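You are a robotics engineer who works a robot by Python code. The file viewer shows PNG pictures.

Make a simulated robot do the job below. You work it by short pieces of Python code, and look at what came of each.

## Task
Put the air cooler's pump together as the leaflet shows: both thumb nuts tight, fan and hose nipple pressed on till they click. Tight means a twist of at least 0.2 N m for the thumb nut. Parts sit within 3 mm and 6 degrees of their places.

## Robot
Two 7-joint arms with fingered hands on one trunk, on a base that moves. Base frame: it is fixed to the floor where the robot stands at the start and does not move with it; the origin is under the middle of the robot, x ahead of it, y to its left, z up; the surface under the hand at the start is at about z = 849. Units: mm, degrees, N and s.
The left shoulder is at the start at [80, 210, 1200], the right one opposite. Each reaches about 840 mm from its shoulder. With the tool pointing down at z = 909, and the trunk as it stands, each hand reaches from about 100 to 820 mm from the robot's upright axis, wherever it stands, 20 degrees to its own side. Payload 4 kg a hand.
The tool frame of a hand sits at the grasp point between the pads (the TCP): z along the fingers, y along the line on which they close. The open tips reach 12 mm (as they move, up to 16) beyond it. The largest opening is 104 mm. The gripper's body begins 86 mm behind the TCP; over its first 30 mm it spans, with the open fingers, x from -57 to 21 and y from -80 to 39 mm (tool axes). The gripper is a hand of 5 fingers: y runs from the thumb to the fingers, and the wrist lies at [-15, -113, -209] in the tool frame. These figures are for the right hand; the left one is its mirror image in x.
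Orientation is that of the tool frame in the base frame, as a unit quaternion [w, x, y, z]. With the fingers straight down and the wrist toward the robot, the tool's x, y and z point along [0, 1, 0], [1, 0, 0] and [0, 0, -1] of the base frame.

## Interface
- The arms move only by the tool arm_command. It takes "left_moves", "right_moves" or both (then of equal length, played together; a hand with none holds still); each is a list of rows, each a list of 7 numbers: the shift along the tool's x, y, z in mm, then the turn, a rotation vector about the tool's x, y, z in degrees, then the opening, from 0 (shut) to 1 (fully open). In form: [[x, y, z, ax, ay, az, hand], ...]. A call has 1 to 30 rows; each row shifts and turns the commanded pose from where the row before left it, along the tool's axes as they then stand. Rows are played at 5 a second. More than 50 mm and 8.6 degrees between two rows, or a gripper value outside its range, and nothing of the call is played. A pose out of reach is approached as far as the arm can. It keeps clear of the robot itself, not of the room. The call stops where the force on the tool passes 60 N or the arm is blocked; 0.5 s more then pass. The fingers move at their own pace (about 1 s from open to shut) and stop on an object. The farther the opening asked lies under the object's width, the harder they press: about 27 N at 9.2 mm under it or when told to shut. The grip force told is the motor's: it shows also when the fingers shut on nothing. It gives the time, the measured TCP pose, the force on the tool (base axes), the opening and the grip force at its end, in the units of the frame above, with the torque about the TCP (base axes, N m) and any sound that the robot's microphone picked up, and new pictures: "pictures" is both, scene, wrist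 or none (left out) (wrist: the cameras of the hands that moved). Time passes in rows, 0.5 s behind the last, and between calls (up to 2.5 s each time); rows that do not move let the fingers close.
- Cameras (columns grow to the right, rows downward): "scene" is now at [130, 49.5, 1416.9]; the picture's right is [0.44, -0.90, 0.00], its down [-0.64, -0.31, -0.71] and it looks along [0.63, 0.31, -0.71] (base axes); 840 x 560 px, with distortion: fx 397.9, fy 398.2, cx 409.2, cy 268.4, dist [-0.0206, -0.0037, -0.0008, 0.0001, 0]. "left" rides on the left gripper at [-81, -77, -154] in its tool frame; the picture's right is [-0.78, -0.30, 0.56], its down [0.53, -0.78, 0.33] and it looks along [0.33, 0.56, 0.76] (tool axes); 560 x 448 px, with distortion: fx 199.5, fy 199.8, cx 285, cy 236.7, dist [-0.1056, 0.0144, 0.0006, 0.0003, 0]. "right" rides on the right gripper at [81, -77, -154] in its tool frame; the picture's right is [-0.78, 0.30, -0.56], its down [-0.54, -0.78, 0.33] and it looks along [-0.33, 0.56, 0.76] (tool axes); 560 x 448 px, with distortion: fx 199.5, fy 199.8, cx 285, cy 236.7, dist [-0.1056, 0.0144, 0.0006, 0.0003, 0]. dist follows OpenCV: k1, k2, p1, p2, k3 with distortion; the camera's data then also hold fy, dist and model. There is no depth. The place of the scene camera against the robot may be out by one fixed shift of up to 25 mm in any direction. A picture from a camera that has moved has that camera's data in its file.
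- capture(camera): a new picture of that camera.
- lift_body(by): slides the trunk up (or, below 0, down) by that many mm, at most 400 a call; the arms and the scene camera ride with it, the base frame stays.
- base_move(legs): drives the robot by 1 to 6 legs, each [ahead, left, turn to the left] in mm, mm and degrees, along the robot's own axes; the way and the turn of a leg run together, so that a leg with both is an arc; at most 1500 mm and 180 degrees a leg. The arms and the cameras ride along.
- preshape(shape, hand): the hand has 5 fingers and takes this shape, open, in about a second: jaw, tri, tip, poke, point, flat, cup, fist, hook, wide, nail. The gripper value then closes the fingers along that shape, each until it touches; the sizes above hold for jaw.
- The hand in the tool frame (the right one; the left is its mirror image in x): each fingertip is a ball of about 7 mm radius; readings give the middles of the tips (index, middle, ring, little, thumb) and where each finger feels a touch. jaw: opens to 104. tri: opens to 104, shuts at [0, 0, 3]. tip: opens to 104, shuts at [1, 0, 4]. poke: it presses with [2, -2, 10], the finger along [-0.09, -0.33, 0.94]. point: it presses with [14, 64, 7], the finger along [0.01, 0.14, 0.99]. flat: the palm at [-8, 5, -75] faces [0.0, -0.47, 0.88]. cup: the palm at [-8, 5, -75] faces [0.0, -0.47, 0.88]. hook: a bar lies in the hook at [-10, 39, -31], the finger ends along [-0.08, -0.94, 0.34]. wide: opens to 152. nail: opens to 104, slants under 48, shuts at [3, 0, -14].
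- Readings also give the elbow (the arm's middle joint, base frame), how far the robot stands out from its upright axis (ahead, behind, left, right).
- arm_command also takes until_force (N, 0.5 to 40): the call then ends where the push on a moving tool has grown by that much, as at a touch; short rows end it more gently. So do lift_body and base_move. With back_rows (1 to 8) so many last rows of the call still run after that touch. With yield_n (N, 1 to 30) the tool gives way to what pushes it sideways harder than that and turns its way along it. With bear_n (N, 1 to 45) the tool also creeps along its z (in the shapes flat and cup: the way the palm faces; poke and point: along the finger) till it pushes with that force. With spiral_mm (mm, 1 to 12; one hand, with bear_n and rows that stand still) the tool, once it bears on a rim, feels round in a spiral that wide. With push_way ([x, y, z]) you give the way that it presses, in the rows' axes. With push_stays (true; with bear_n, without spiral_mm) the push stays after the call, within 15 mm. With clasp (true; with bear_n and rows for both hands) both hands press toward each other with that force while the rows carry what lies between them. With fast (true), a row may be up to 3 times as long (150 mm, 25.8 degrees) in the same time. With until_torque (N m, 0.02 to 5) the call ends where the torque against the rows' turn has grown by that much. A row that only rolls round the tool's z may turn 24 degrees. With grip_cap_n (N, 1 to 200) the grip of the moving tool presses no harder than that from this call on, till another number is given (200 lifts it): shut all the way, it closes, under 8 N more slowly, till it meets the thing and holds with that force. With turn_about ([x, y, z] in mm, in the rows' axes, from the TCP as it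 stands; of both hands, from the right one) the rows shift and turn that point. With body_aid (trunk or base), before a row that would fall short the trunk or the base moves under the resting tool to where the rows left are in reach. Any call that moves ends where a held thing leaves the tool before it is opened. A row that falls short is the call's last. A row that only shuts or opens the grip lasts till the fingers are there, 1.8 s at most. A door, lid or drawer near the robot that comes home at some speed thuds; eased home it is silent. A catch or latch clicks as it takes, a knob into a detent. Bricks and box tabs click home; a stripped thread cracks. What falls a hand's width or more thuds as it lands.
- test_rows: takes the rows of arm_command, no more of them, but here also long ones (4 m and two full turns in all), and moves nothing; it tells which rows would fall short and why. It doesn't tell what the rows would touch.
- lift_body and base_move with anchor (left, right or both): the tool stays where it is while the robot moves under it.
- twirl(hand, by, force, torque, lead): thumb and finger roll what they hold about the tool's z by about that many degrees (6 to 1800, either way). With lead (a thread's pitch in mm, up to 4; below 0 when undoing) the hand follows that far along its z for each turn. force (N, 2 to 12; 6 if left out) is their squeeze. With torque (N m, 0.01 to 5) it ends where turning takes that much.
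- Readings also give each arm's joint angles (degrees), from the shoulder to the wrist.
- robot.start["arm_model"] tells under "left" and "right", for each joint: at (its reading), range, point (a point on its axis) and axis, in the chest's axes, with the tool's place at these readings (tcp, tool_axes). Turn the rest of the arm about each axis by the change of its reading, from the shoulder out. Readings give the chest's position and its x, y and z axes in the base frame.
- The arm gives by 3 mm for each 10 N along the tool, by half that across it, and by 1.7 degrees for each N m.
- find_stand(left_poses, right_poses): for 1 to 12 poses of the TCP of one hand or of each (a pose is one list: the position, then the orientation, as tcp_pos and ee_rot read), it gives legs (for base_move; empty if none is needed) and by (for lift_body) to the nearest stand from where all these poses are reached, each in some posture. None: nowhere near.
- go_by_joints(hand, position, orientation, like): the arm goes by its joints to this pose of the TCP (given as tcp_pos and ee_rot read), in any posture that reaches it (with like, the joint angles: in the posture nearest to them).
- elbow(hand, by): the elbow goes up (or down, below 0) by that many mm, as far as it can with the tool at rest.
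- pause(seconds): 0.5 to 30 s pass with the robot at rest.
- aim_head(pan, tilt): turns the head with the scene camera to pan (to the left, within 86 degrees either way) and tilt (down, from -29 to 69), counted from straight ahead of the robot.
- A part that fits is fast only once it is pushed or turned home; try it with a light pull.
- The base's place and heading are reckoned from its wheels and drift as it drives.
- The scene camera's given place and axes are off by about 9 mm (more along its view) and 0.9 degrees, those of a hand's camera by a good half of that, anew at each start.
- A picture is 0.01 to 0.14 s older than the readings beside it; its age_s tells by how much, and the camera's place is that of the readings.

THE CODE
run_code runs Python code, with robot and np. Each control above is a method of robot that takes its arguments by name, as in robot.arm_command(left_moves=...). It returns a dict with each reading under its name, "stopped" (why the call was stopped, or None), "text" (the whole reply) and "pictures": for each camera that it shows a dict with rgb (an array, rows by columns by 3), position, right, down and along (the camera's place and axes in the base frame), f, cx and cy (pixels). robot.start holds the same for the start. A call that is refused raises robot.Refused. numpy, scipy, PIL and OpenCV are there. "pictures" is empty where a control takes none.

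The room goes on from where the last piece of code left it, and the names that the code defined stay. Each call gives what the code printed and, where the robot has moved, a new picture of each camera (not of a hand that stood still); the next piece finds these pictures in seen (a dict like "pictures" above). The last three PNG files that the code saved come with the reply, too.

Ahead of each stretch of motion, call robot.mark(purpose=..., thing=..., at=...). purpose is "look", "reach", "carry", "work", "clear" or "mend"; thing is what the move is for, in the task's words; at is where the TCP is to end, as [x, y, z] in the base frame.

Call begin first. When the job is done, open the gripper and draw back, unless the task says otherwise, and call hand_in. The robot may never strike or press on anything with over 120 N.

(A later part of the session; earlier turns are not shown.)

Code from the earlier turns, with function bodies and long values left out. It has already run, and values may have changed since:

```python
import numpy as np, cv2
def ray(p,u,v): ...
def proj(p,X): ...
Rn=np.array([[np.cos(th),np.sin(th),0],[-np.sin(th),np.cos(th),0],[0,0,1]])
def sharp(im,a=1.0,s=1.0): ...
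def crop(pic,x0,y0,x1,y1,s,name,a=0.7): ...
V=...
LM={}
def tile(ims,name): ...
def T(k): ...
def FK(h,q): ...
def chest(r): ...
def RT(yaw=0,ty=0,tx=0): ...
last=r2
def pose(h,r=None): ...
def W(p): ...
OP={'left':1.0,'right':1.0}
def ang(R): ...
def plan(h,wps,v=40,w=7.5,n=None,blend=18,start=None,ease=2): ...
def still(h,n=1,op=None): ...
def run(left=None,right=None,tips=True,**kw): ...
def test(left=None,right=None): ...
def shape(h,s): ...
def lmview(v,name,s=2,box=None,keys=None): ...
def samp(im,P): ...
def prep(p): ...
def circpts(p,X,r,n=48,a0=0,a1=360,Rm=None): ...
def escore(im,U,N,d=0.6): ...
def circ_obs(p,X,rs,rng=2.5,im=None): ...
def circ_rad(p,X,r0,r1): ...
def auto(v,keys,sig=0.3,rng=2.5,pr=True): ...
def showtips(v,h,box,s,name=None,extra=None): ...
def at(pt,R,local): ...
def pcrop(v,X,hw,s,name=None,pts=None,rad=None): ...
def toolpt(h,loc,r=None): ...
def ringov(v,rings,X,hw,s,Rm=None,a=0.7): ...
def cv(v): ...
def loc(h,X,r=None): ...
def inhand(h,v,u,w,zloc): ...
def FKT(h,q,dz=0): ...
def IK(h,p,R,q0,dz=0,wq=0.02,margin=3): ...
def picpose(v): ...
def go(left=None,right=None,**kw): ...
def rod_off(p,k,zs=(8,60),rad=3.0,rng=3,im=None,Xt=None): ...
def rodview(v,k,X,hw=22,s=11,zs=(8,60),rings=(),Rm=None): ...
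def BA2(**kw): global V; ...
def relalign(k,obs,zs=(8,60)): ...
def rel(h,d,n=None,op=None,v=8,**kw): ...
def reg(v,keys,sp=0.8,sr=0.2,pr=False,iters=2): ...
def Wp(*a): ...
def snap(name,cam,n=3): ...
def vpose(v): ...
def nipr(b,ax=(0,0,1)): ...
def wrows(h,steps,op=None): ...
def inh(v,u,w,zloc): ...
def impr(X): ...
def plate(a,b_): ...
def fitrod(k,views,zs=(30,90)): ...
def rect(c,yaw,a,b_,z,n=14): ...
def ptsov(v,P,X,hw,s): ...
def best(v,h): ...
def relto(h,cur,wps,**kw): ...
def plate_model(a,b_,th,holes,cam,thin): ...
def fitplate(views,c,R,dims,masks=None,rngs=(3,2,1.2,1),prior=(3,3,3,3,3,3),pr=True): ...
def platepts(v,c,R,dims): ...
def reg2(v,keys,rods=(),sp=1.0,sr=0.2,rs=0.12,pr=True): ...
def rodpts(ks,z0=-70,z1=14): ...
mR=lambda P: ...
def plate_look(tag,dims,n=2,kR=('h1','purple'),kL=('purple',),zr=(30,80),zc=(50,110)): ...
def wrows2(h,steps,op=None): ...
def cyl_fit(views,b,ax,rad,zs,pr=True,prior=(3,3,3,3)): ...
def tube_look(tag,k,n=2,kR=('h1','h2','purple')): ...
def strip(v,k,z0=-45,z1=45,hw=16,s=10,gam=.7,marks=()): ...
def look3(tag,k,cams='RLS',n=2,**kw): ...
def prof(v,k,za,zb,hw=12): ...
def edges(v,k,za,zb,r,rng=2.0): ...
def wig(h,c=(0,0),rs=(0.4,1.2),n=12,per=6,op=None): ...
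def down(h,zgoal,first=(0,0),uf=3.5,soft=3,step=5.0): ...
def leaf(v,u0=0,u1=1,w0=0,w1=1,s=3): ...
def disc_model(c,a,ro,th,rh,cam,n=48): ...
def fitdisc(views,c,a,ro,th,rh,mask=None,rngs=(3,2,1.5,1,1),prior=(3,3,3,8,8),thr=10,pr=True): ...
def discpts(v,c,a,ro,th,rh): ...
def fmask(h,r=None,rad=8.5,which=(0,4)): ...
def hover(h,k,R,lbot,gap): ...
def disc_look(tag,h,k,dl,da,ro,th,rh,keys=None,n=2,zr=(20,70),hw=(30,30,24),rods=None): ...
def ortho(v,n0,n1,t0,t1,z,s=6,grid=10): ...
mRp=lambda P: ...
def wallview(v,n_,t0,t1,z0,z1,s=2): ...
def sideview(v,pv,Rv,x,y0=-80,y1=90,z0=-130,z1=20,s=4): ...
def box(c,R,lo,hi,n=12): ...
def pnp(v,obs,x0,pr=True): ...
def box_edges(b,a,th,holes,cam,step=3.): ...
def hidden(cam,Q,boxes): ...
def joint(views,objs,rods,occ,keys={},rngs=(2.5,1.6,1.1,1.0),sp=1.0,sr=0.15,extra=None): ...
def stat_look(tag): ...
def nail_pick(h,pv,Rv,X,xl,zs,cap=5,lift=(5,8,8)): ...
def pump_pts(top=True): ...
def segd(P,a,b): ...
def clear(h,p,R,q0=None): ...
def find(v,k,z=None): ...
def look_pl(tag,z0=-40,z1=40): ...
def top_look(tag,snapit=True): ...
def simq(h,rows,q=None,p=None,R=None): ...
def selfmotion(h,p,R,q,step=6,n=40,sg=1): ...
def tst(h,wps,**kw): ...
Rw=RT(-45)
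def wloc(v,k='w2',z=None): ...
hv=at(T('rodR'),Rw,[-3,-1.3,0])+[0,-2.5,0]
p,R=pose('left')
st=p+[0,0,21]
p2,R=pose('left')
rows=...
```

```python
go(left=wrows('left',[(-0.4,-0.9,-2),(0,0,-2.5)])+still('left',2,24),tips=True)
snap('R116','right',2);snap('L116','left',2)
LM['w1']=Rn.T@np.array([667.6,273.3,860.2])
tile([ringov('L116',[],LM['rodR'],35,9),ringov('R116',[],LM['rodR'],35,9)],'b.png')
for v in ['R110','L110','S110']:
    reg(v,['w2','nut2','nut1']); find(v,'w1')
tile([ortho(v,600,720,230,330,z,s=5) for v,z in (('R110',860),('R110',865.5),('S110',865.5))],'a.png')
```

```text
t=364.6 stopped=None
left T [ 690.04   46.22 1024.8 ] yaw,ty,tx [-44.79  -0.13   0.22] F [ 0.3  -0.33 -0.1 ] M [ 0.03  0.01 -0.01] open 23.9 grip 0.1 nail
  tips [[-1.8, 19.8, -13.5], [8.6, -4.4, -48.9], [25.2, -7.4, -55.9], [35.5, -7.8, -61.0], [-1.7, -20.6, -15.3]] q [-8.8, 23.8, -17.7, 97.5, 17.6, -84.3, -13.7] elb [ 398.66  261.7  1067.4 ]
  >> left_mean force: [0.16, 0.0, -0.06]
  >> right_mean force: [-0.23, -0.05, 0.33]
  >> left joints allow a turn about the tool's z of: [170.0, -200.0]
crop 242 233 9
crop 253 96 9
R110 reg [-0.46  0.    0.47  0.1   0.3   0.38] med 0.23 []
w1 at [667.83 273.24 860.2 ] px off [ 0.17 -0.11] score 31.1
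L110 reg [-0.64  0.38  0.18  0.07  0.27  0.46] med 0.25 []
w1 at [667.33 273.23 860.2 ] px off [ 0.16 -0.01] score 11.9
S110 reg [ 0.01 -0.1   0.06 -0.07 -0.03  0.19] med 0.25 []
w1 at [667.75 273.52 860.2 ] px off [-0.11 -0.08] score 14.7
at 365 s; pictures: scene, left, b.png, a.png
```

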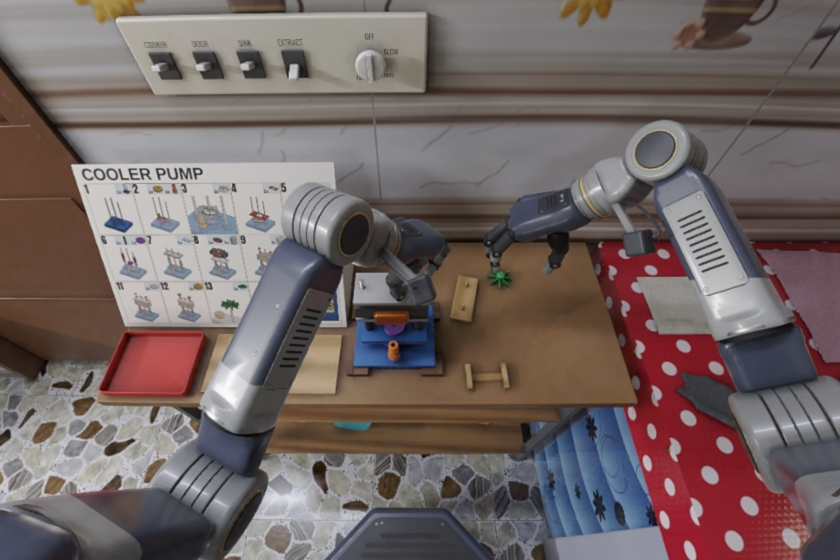

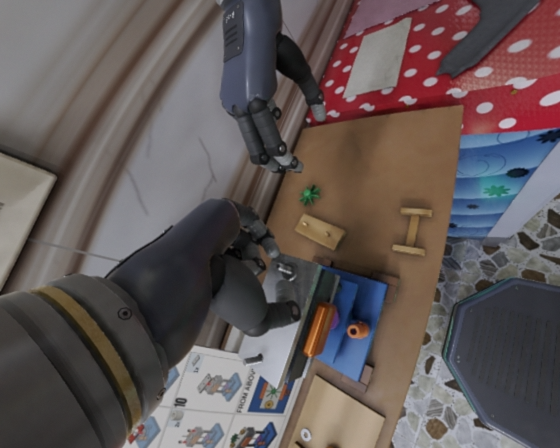

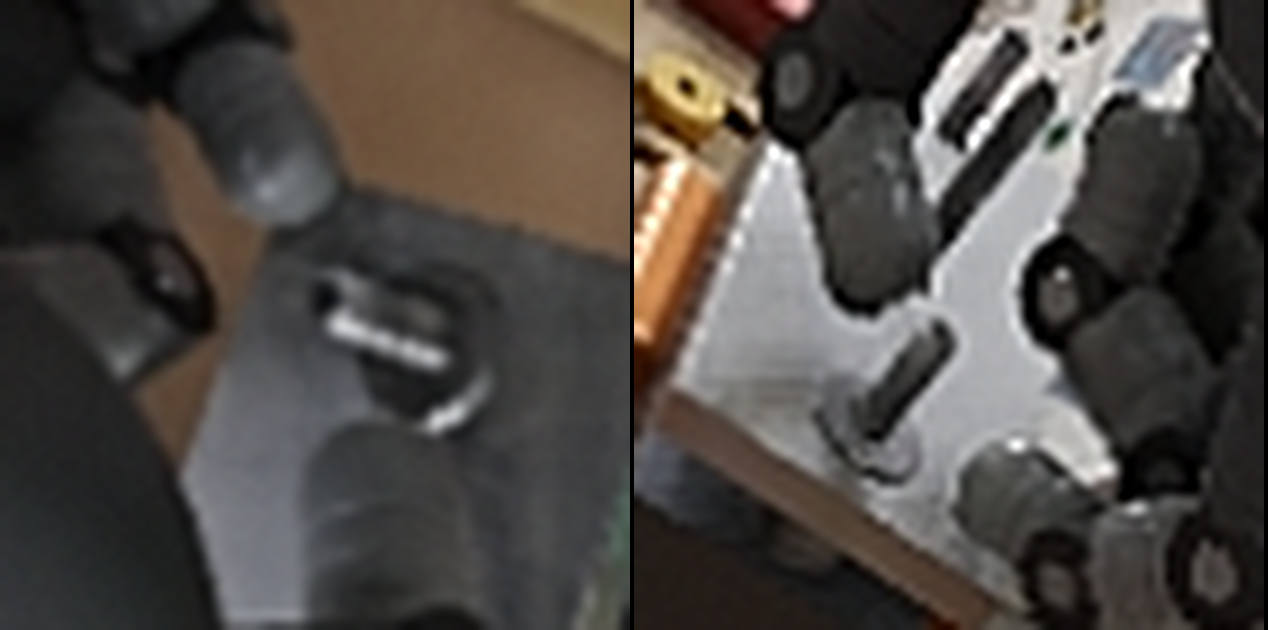

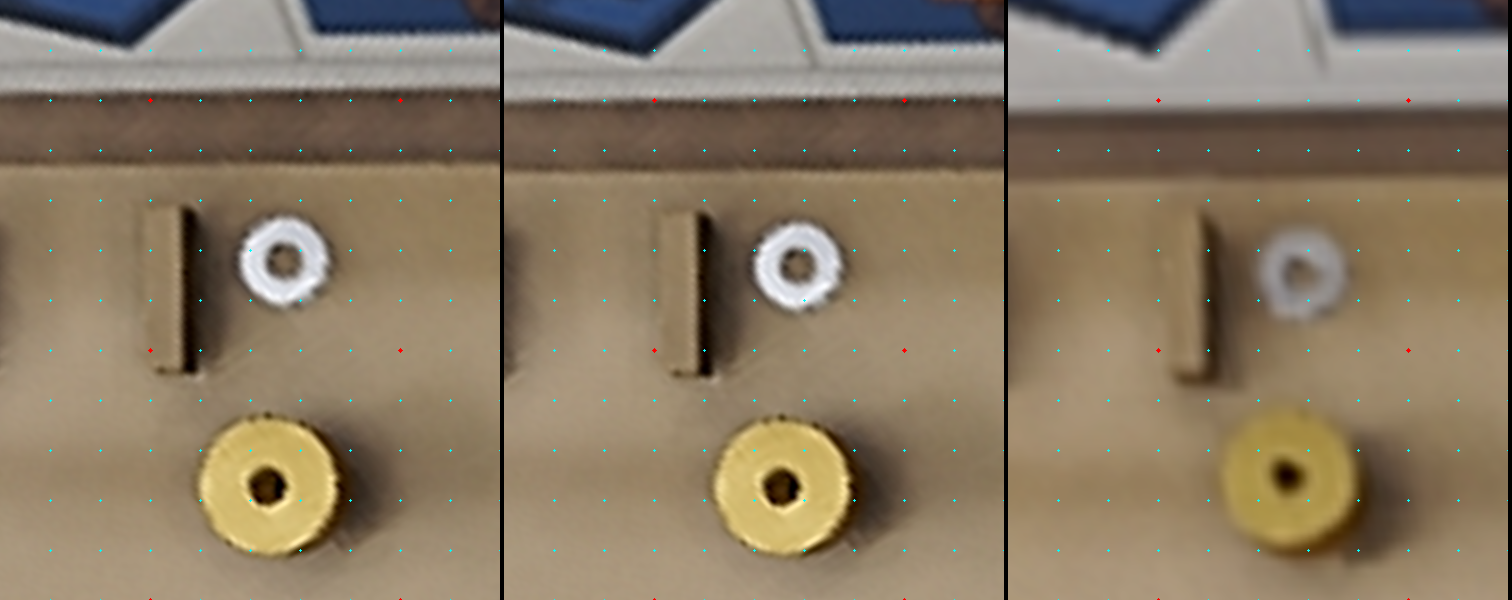

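```python
reg2('R116',[],rods=()) if False else None
p=cv('R116'); pl,Rl=pose('left')
def toolx(p,u,w,x):
    o,d=ray(p,u,w); o=Rl.T@(Rn@o-pl); d=Rl.T@Rn@d; return o+d*(x-o[0])/d[0]
for nm,(a,b),x in [('tip',(1005,490),-2),('DIP',(1058,578),-9),('PIP',(1205,572),-10)]:
    print(nm,toolx(p,253+(a-634)/9-.5,96+b/9-.5,x))
# side view of the index finger in its own plane
ys=np.arange(-60,90,1/7); zs=np.arange(-100,10,1/7)
P=pl+(np.stack([np.full((len(zs),len(ys)),-3.),*np.meshgrid(ys,zs)],-1).reshape(-1,3))@Rl.T
U=proj(p,P@Rn).reshape(len(zs),len(ys),2).astype(np.float32); im=cv2.remap(sharp(p['rgb'],.5),U[...,0],U[...,1],cv2.INTER_CUBIC); im=(255*(im/255.)**.6).astype(np.uint8)
for y in range(-60,90,10):
    for z in range(-100,10,10): cv2.circle(im,(int((y+60)*7),int((z+100)*7)),3 if (y%50==0 and z%50==0) else 1,(255,0,0) if (y%50==0 and z%50==0) else (0,255,255),-1)
tile([im],'a.png')
```

```text
tip [ -2.    17.86 -10.05]
DIP [ -9.    35.17 -15.47]
PIP [-10.    48.18 -34.84]
at 365 s; pictures: a.png
```

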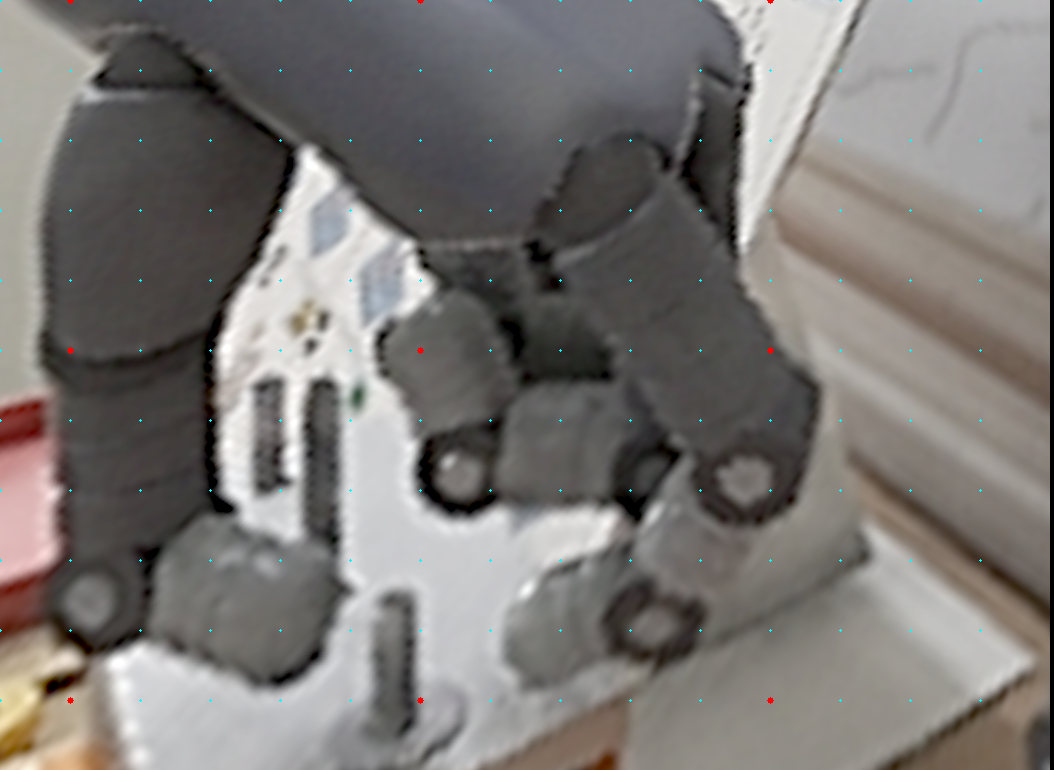

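```python
LM['w1']=Rn.T@np.array([667.7,273.3,860.2])
R1=RT(34,-5); pw1=at([667.7,273.3,859],R1,[-2.1,-0.8,-8.8]); print(pw1)
clear('left',pw1-[0,0,2],R1); 
hv=pw1+[0,0,24]
p,R=pose('left')
rows=plan('left',[(p+[0,0,25],None,24),(p+[-3,2,50],RT(-42),22),((655,130,1078),RT(-22,-1),19),((645,250,1020),RT(10,-4),19),(hv+[-6,2,50],RT(31,-5),19),(hv,R1,19)],v=38,w=7.5)
test(left=rows)
robot.mark(purpose='reach',thing='second steel washer',at=W(pw1))
go(left=rows)
snap('L117','left');snap('S117','scene',2);snap('R117','right',2)
u_,X=wloc('L117','w1')
tile([ringov('L117',[(Rn.T@X,9),(Rn.T@X,3.7)],Rn.T@X,70,7),ringov('S117',[],Rn.T@X,80,6)],'a.png')
```

```text
[667.62 274.85 850.05]
ik err 0.0 [  2.  -5.  -9.  91. -24. -57.  49.] elbow [ 256.  270. 1052.] wrist [ 555.  239. 1055.] | forearm 105 hand 97 camera 12 bracket 27
15 rows: every row is in reach
left fingertips at the last pose, as now bent (base frame): [[541.0, 506.0, 886.0], [516.0, 495.0, 920.0], [501.0, 502.0, 927.0], [491.0, 508.0, 932.0], [518.0, 474.0, 888.0]]
t=368.1 stopped=None
left T [668.95 274.16 870.9 ] yaw,ty,tx [33.78 -5.08 -0.31] F [-0.03 -0.09  0.6 ] M [-0.02 -0.    0.  ] open 20.2 grip 0.1 nail
  tips [[-3.2, 17.7, -13.9], [8.3, -3.8, -47.3], [24.8, -7.2, -55.2], [36.4, -8.1, -61.8], [-2.7, -17.1, -14.8]] q [2.1, -4.1, -8.3, 95.5, -23.0, -60.5, 47.2] elb [ 257.38  268.92 1049.9 ]
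  >> left joints allow a turn about the tool's z of: [220.0, -160.0]
px [293.67 275.57] off [ 0.29 -0.24] score 9.5 X [667.97 273.02 860.2 ] tool [-1.82 -2.41 11.05] pv [668.4  276.66 871.05]
crop 223 205 7
crop 211 263 6
at 368 s; pictures: scene, left, a.png
```

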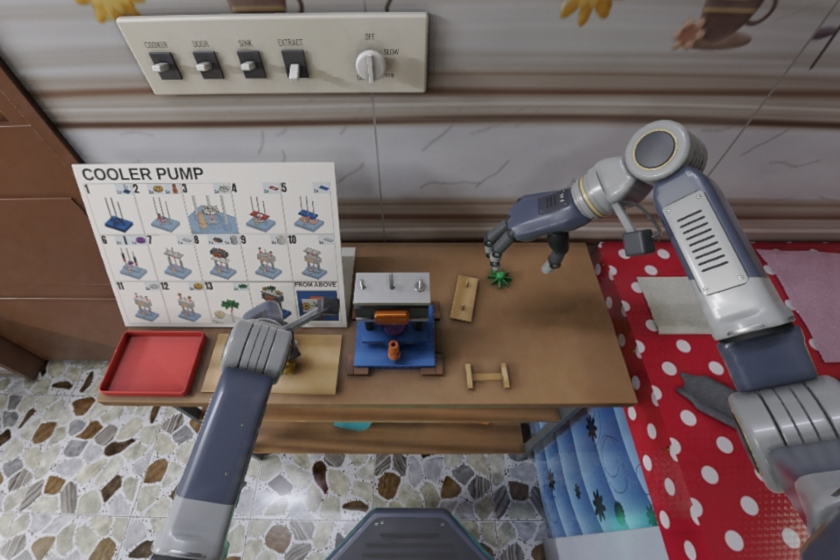

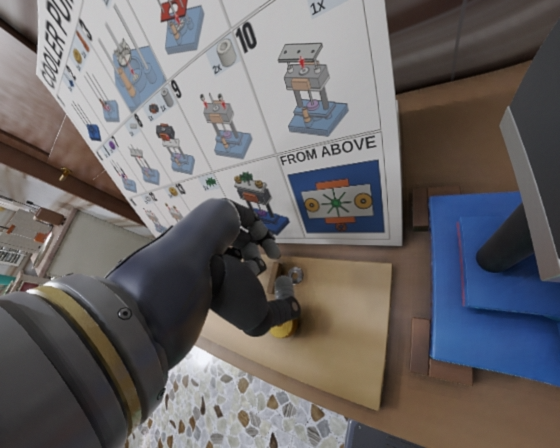

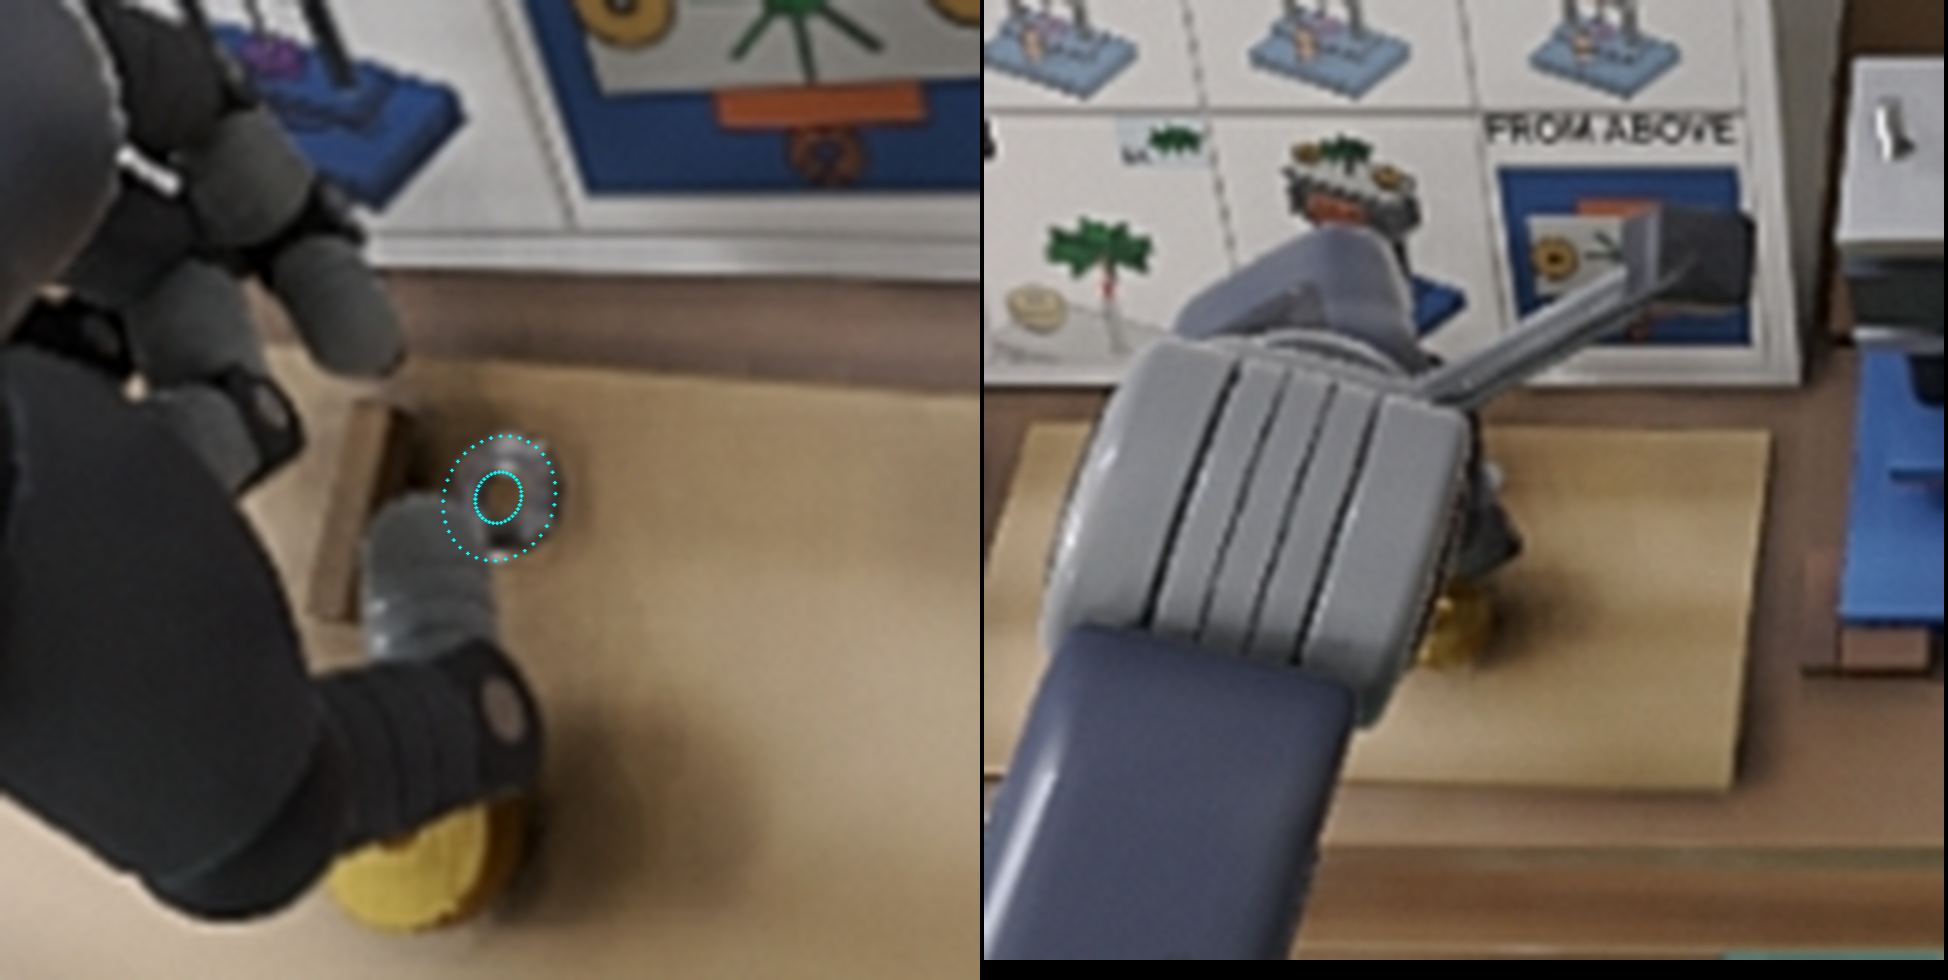

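```python
pv,Rv=vpose('L117'); tg=at([X[0]+.1,X[1]-.2,859],Rv,[-2.3,-0.5,-8.8]); d=tg-pv; print(d); dz=pose('left')[0][2]-851.5
go(left=wrows('left',[(d[0]*.7,d[1]*.7,-dz*.25),(d[0]*.3,d[1]*.3,-dz*.25),(0,0,-dz*.25),(0,0,-dz*.25)]),until_force=3,tips=False)
if not last['stopped']:
    run(left=still('left',5),bear_n=3.5,push_stays=True)
snap('L118','left'); u_,X=wloc('L118','w1'); print(inh('L118',*u_,-9.8))
Xh=vpose('L118')[0]+vpose('L118')[1]@np.array([-2.3,-0.8,-9.8])
tile([ringov('L118',[(Rn.T@Xh,9),(Rn.T@Xh,3.7)],Rn.T@Xh,45,9),ringov('L118',[],Rn.T@Xh,45,9)],'a.png')
```

```text
[ -0.73  -2.29 -21.02]
t=369.4 stopped=None
left T [666.8  273.57 854.3 ] yaw,ty,tx [33.78 -5.08 -0.31] F [-0.94 -0.51  0.5 ] M [0.01 0.02 0.  ] open 20.2 grip 0.1 nail
  >> left joints allow a turn about the tool's z of: [210.0, -150.0]
t=370.6 stopped=None
left T [667.76 270.97 849.2 ] yaw,ty,tx [33.64 -5.08 -0.32] F [-0.15 -1.55  2.9 ] M [0.02 0.   0.02] open 20.3 grip 0.0 nail
  tips [[-3.2, 17.7, -13.9], [8.3, -3.8, -47.3], [24.8, -7.2, -55.2], [36.4, -8.1, -61.8], [-2.2, -17.8, -14.4]] q [1.8, -4.6, -8.5, 91.4, -24.5, -56.5, 49.9] elb [ 254.38  271.75 1051.4 ]
  >> left_mean force: [0.0, -0.24, 0.39]
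  >> left_still pressing with: 3.5
  >> left_touch: [[-1.7, 17.6, -7.2], -, -, -, [2.0, -20.0, -7.7]]
  >> right_mean force: [-0.05, 0.13, 0.15]
  >> left joints allow a turn about the tool's z of: [210.0, -150.0]
px [280.67 266.7 ] off [ 2.15 -0.86] score 8.2 X [668.71 271.18 860.2 ] tool [ -3.39   1.48 -11.75] pv [666.23 272.33 848.19]
[-2.34  2.55 -9.8 ]
crop 236 224 9
crop 236 224 9
at 371 s; pictures: scene, left, a.png
```

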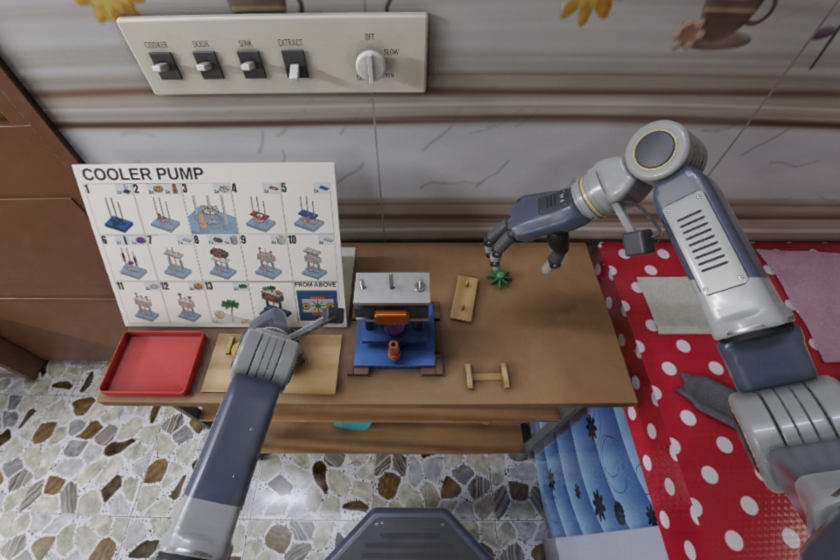

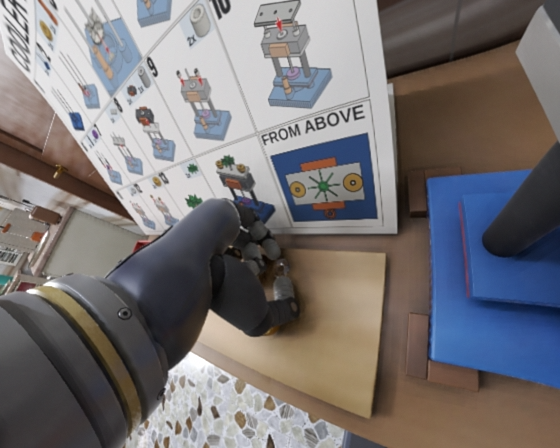

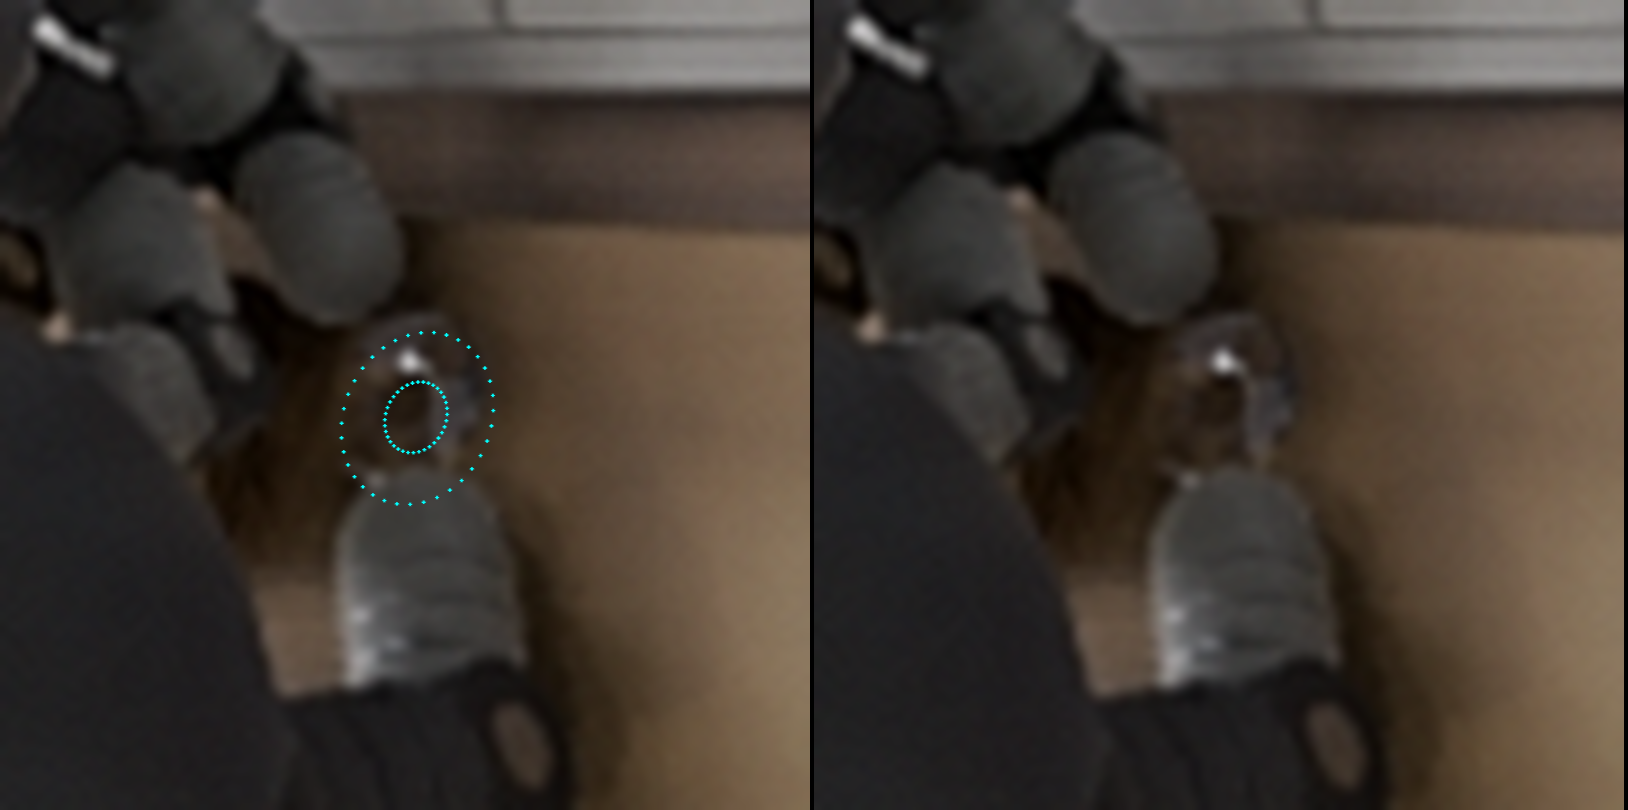

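```python
print(inh('L118',236+408/9-.5,224+398/9-.5,-9.8))
R2=RT(-30,-5); hv=at(T('rodL')+[0,0,6.5],R2,[-3.3,-1.8,-8]); print(hv)
def mk():
    p2,R=pose('left')
    return wrows('left',[(0,0,5),(0,0,8),(0,0,8)],0)+plan('left',[(p2+[-8,0,70],RT(26,-5),0),((645,235,1010),RT(0,-5),0),((665,165,1062),RT(-24,-5),0),(hv+[0,0,14],R2,0),(hv,R2,0)],start=(p2+[0,0,21],R),v=40)
OP['left']=0; test(left=mk())
robot.mark(purpose='reach',thing='second steel washer',at=W(pose('left')[0]))
run(left=still('left',3,0),bear_n=3.5,grip_cap_n=5)
robot.mark(purpose='carry',thing='second steel washer',at=W(hv))
if last['left_opening']>5:
    run(left=mk())
    look3('119','rodL',cams='LRS',n=1,z0=-25,z1=35,hw=18,s=14)
    tile([ringov('L119',[],LM['rodL'],35,10),ringov('R119',[],LM['rodL'],35,10)],'b.png')
```

```text
[-2.16  1.55 -9.8 ]
[ 686.7   131.54 1041.62]
15 rows: every row is in reach
left fingertips at the last pose, as now bent (base frame): [[614.0, 360.0, 1053.0], [596.0, 378.0, 1085.0], [595.0, 395.0, 1092.0], [595.0, 408.0, 1098.0], [581.0, 366.0, 1054.0]]
t=371.7 stopped=None
left T [668.12 272.22 848.9 ] yaw,ty,tx [33.89 -5.08 -0.31] F [1.   1.55 4.4 ] M [-0.   -0.04  0.03] open 12.8 grip 5.4 nail
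  tips [[-4.4, 12.9, -14.1], [9.0, -4.0, -50.9], [24.7, -7.2, -59.3], [35.1, -6.7, -64.9], [-2.6, -13.7, -15.6]] q [1.8, -4.5, -8.6, 91.4, -24.7, -56.5, 50.1] elb [ 254.38  271.75 1051.4 ]
  >> left_mean force: [0.22, 0.79, 3.48]
  >> left_touch: [[-2.2, 9.7, -7.8], -, -, -, [-0.4, -9.2, -7.8]]
  >> right_mean force: [-0.27, 0.22, 0.25]
  >> left joints allow a turn about the tool's z of: [210.0, -150.0]
t=375.1 stopped=None
left T [ 685.79  131.58 1039.6 ] yaw,ty,tx [-30.04  -4.97   0.15] F [ 0.26 -0.74  0.8 ] M [0.02 0.02 0.01] open 11.7 grip 2.9 nail
  tips [[-2.8, 13.2, -13.9], [8.6, -4.2, -54.7], [25.6, -5.1, -61.1], [35.6, -7.2, -66.3], [-2.8, -15.6, -15.2]] q [-2.2, 18.7, -9.1, 106.7, 17.8, -90.3, -11.0] elb [ 375.13  271.87 1055.6 ]
  >> left_touch: [[0.7, 7.7, -7.8], -, -, -, [-0.1, -9.6, -7.6]]
  >> left joints allow a turn about the tool's z of: [190.0, -80.0]
L119 right of picture = (n,t) [ 0.18 -0.98]
R119 right of picture = (n,t) [ 0.99 -0.16]
S119 right of picture = (n,t) [ 0.23 -0.97]
crop 251 236 10
crop 260 64 10
at 375 s; pictures: scene, left, a.png, b.png
```

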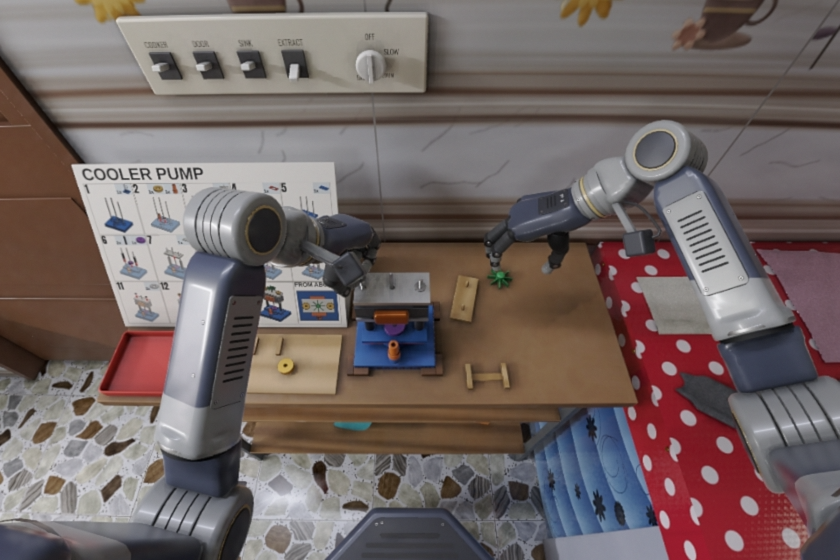

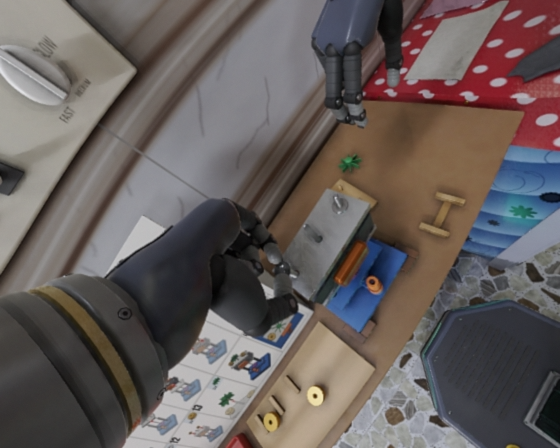

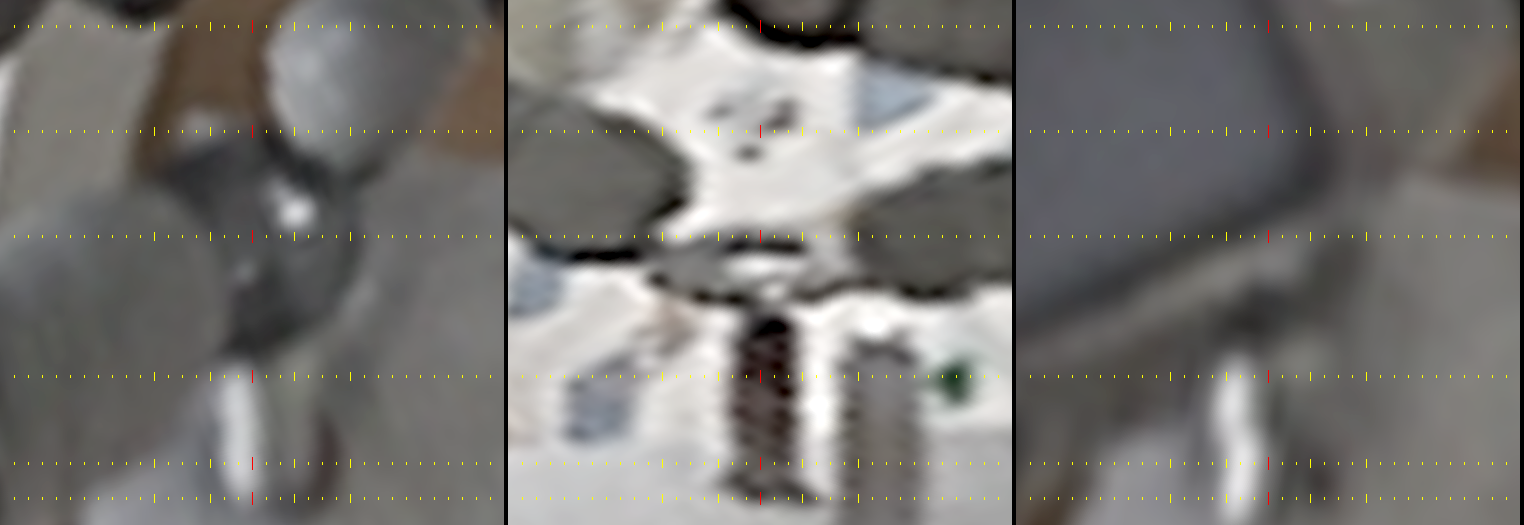

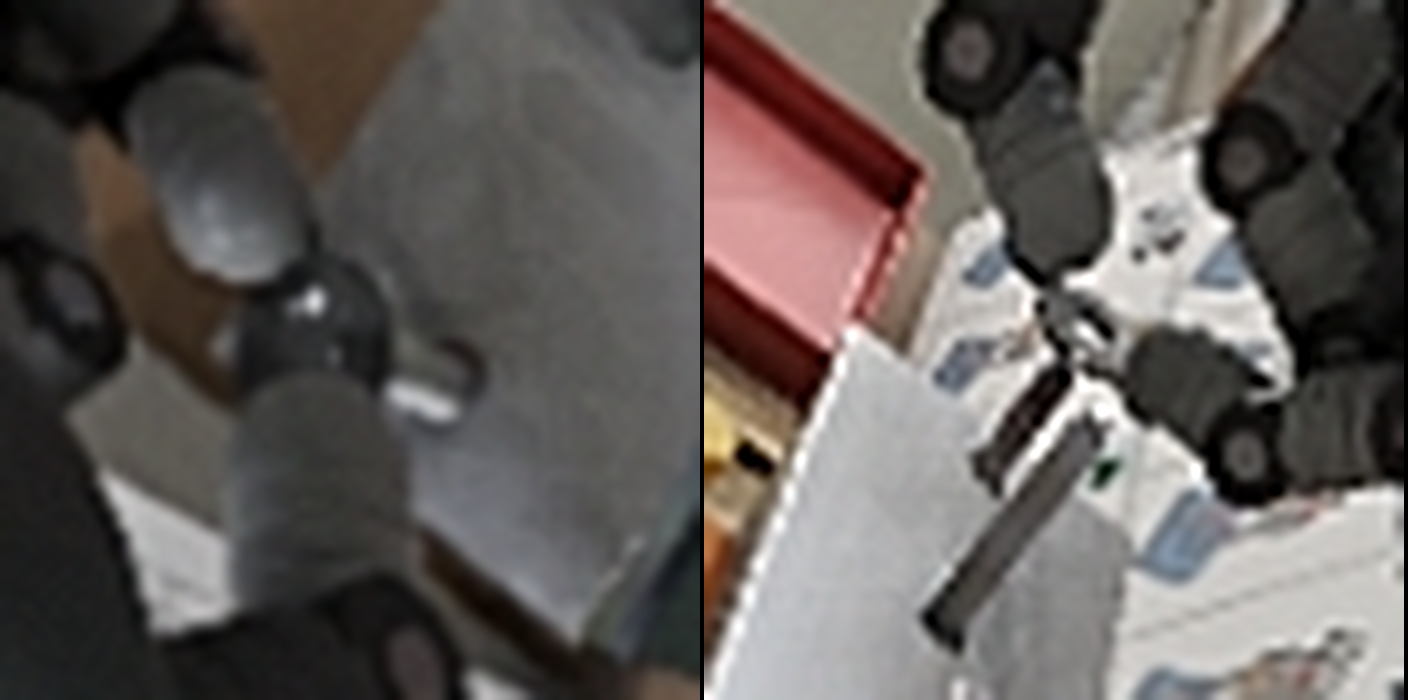

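```python
down('left',1023.5,first=(-0.5,-1.6),uf=1.8,step=4)
look3('120','rodL',cams='LR',n=1,z0=-25,z1=35,hw=18,s=14)
tile([ringov('L120',[],LM['rodL'],35,10),ringov('R120',[],LM['rodL'],35,10)],'b.png')
```

```text
t=376.8 stopped=None
left T [ 686.38  129.44 1023.4 ] yaw,ty,tx [-29.88  -4.97   0.16] F [ 0.41 -0.9   0.4 ] M [ 0.03 -0.01  0.  ] open 11.7 grip 3.2 nail
  >> left_touch: [[1.4, 7.5, -7.8], -, -, -, [-0.6, -9.6, -8.3]]
  >> left joints allow a turn about the tool's z of: [190.0, -210.0]
L120 right of picture = (n,t) [ 0.2  -0.98]
R120 right of picture = (n,t) [ 0.99 -0.16]
crop 240 233 10
crop 259 64 10
at 377 s; pictures: scene, left, a.png, b.png
```

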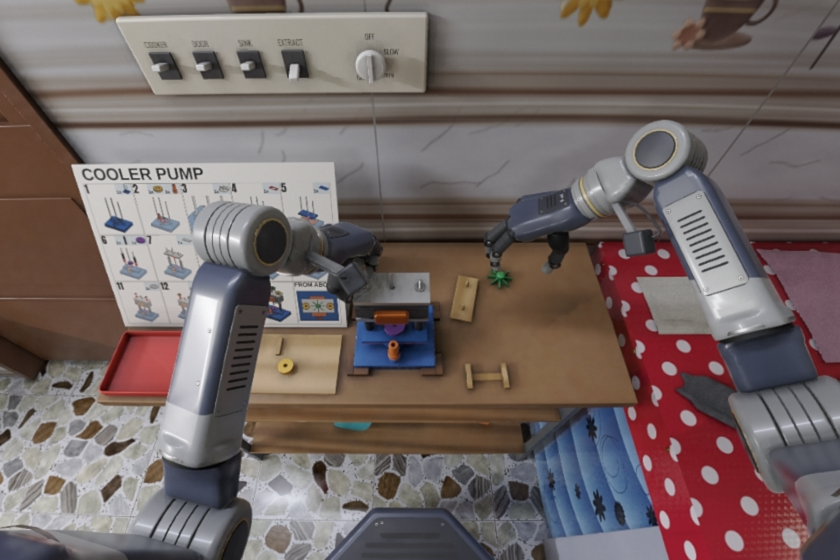

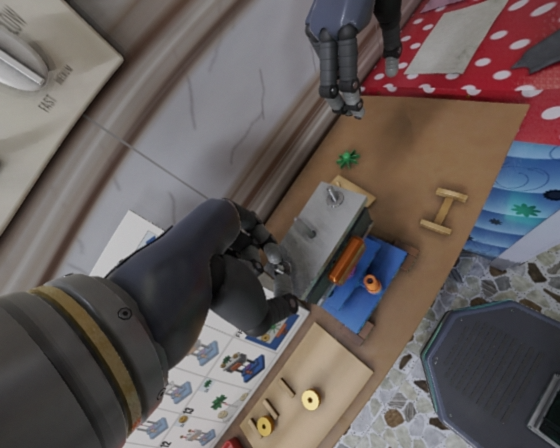

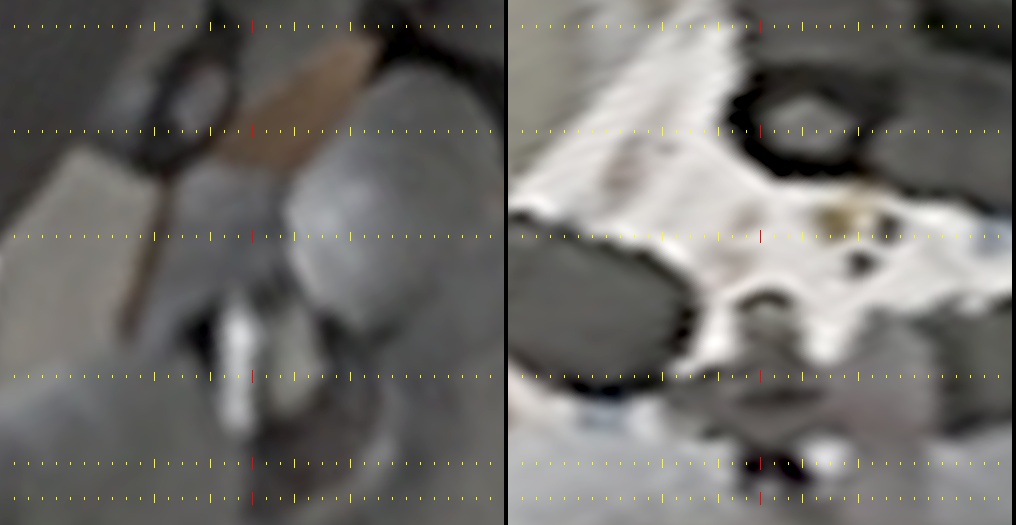

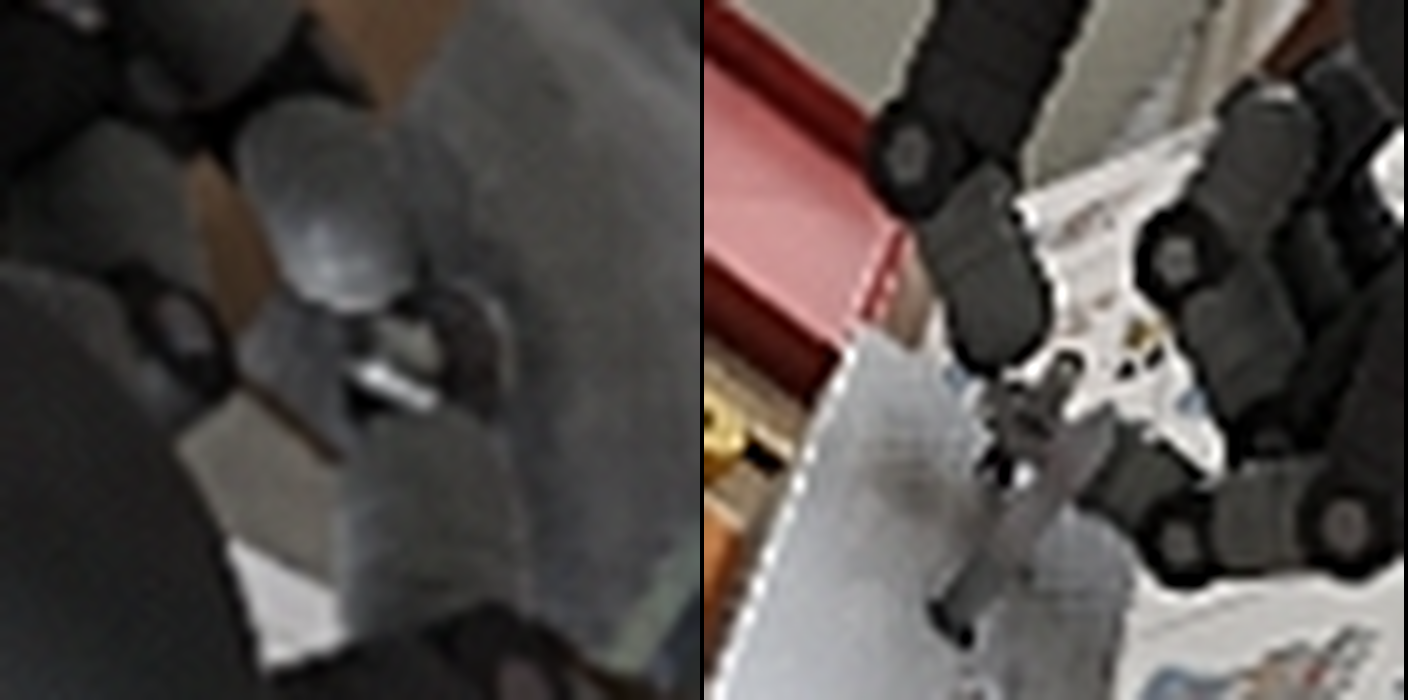

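```python
robot.mark(purpose='clear',thing='second steel washer',at=W(pose('left')[0]+[0,0,40]))
run(left=still('left',2,24),tips=False)
p,R=pose('left'); Rn2=RT(-35); hv=np.array([622.7,274.5,905.])
rows=plan('left',[(p+[0,0,20],None,24),(p+[-3,6,36],RT(-31,-4),28),((655,200,1050),RT(-33,-2),40),(hv+[3,-6,50],Rn2,48),(hv,Rn2,48)],v=38)
robot.mark(purpose='reach',thing='thumb nut',at=W([622.7,274.5,872]))
go(left=rows)
shape('left','tip')
snap('L121','left');snap('S121','scene',2);snap('R121','right',3)
tile([ringov('L121',[],LM['nut2'],50,7),ringov('R121',[],LM['rodC'],45,8),ringov('S121',[],LM['rodC'],50,7)],'a.png')
tile([crop(V['L117'][0],250,290,320,350,10,None),crop(V['L111'][0],180,340,250,400,10,None)],'b.png')
```

```text
t=378.3 stopped=None
left T [ 686.29  129.48 1023.5 ] yaw,ty,tx [-29.88  -4.97   0.16] F [1.09 0.34 0.3 ] M [ 0.02 -0.03  0.01] open 24.7 grip 0.1 nail
  >> left_mean force: [0.07, 0.09, 0.06]
  >> right_mean force: [0.0, 0.02, -0.01]
  >> left joints allow a turn about the tool's z of: [190.0, -210.0]
t=380.8 stopped=None
left T [621.28 272.83 904.7 ] yaw,ty,tx [-34.74  -0.23  -0.11] F [ 0.17 -0.7   0.  ] M [-0.04  0.    0.01] open 48.6 grip 0.1 nail
  tips [[-0.5, 30.6, -14.1], [8.8, -3.6, -46.5], [25.3, -6.5, -54.8], [36.0, -8.0, -60.9], [-1.5, -32.4, -13.6]] q [15.7, -4.3, 3.0, 102.4, 30.4, -76.1, -55.2] elb [ 255.24  255.74 1049.  ]
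  >> left joints allow a turn about the tool's z of: [180.0, -130.0]
t=381.7 stopped=None
left T [621.49 272.53 905.1 ] yaw,ty,tx [-34.74  -0.23  -0.11] F [-1.35  0.4  -0.6 ] M [0.04 0.01 0.01] open 93.2 grip 0.0 tip
  tips [[-0.2, 57.7, 2.1], [8.8, -3.6, -46.5], [25.3, -6.5, -54.8], [36.0, -8.0, -60.9], [-1.2, -58.4, 2.1]] q [15.7, -4.3, 2.9, 102.4, 30.4, -76.1, -55.1] elb [ 255.24  255.74 1049.  ]
crop 252 227 7
crop 253 60 8
crop 340 223 7
at 383 s; pictures: scene, left, b.png
```

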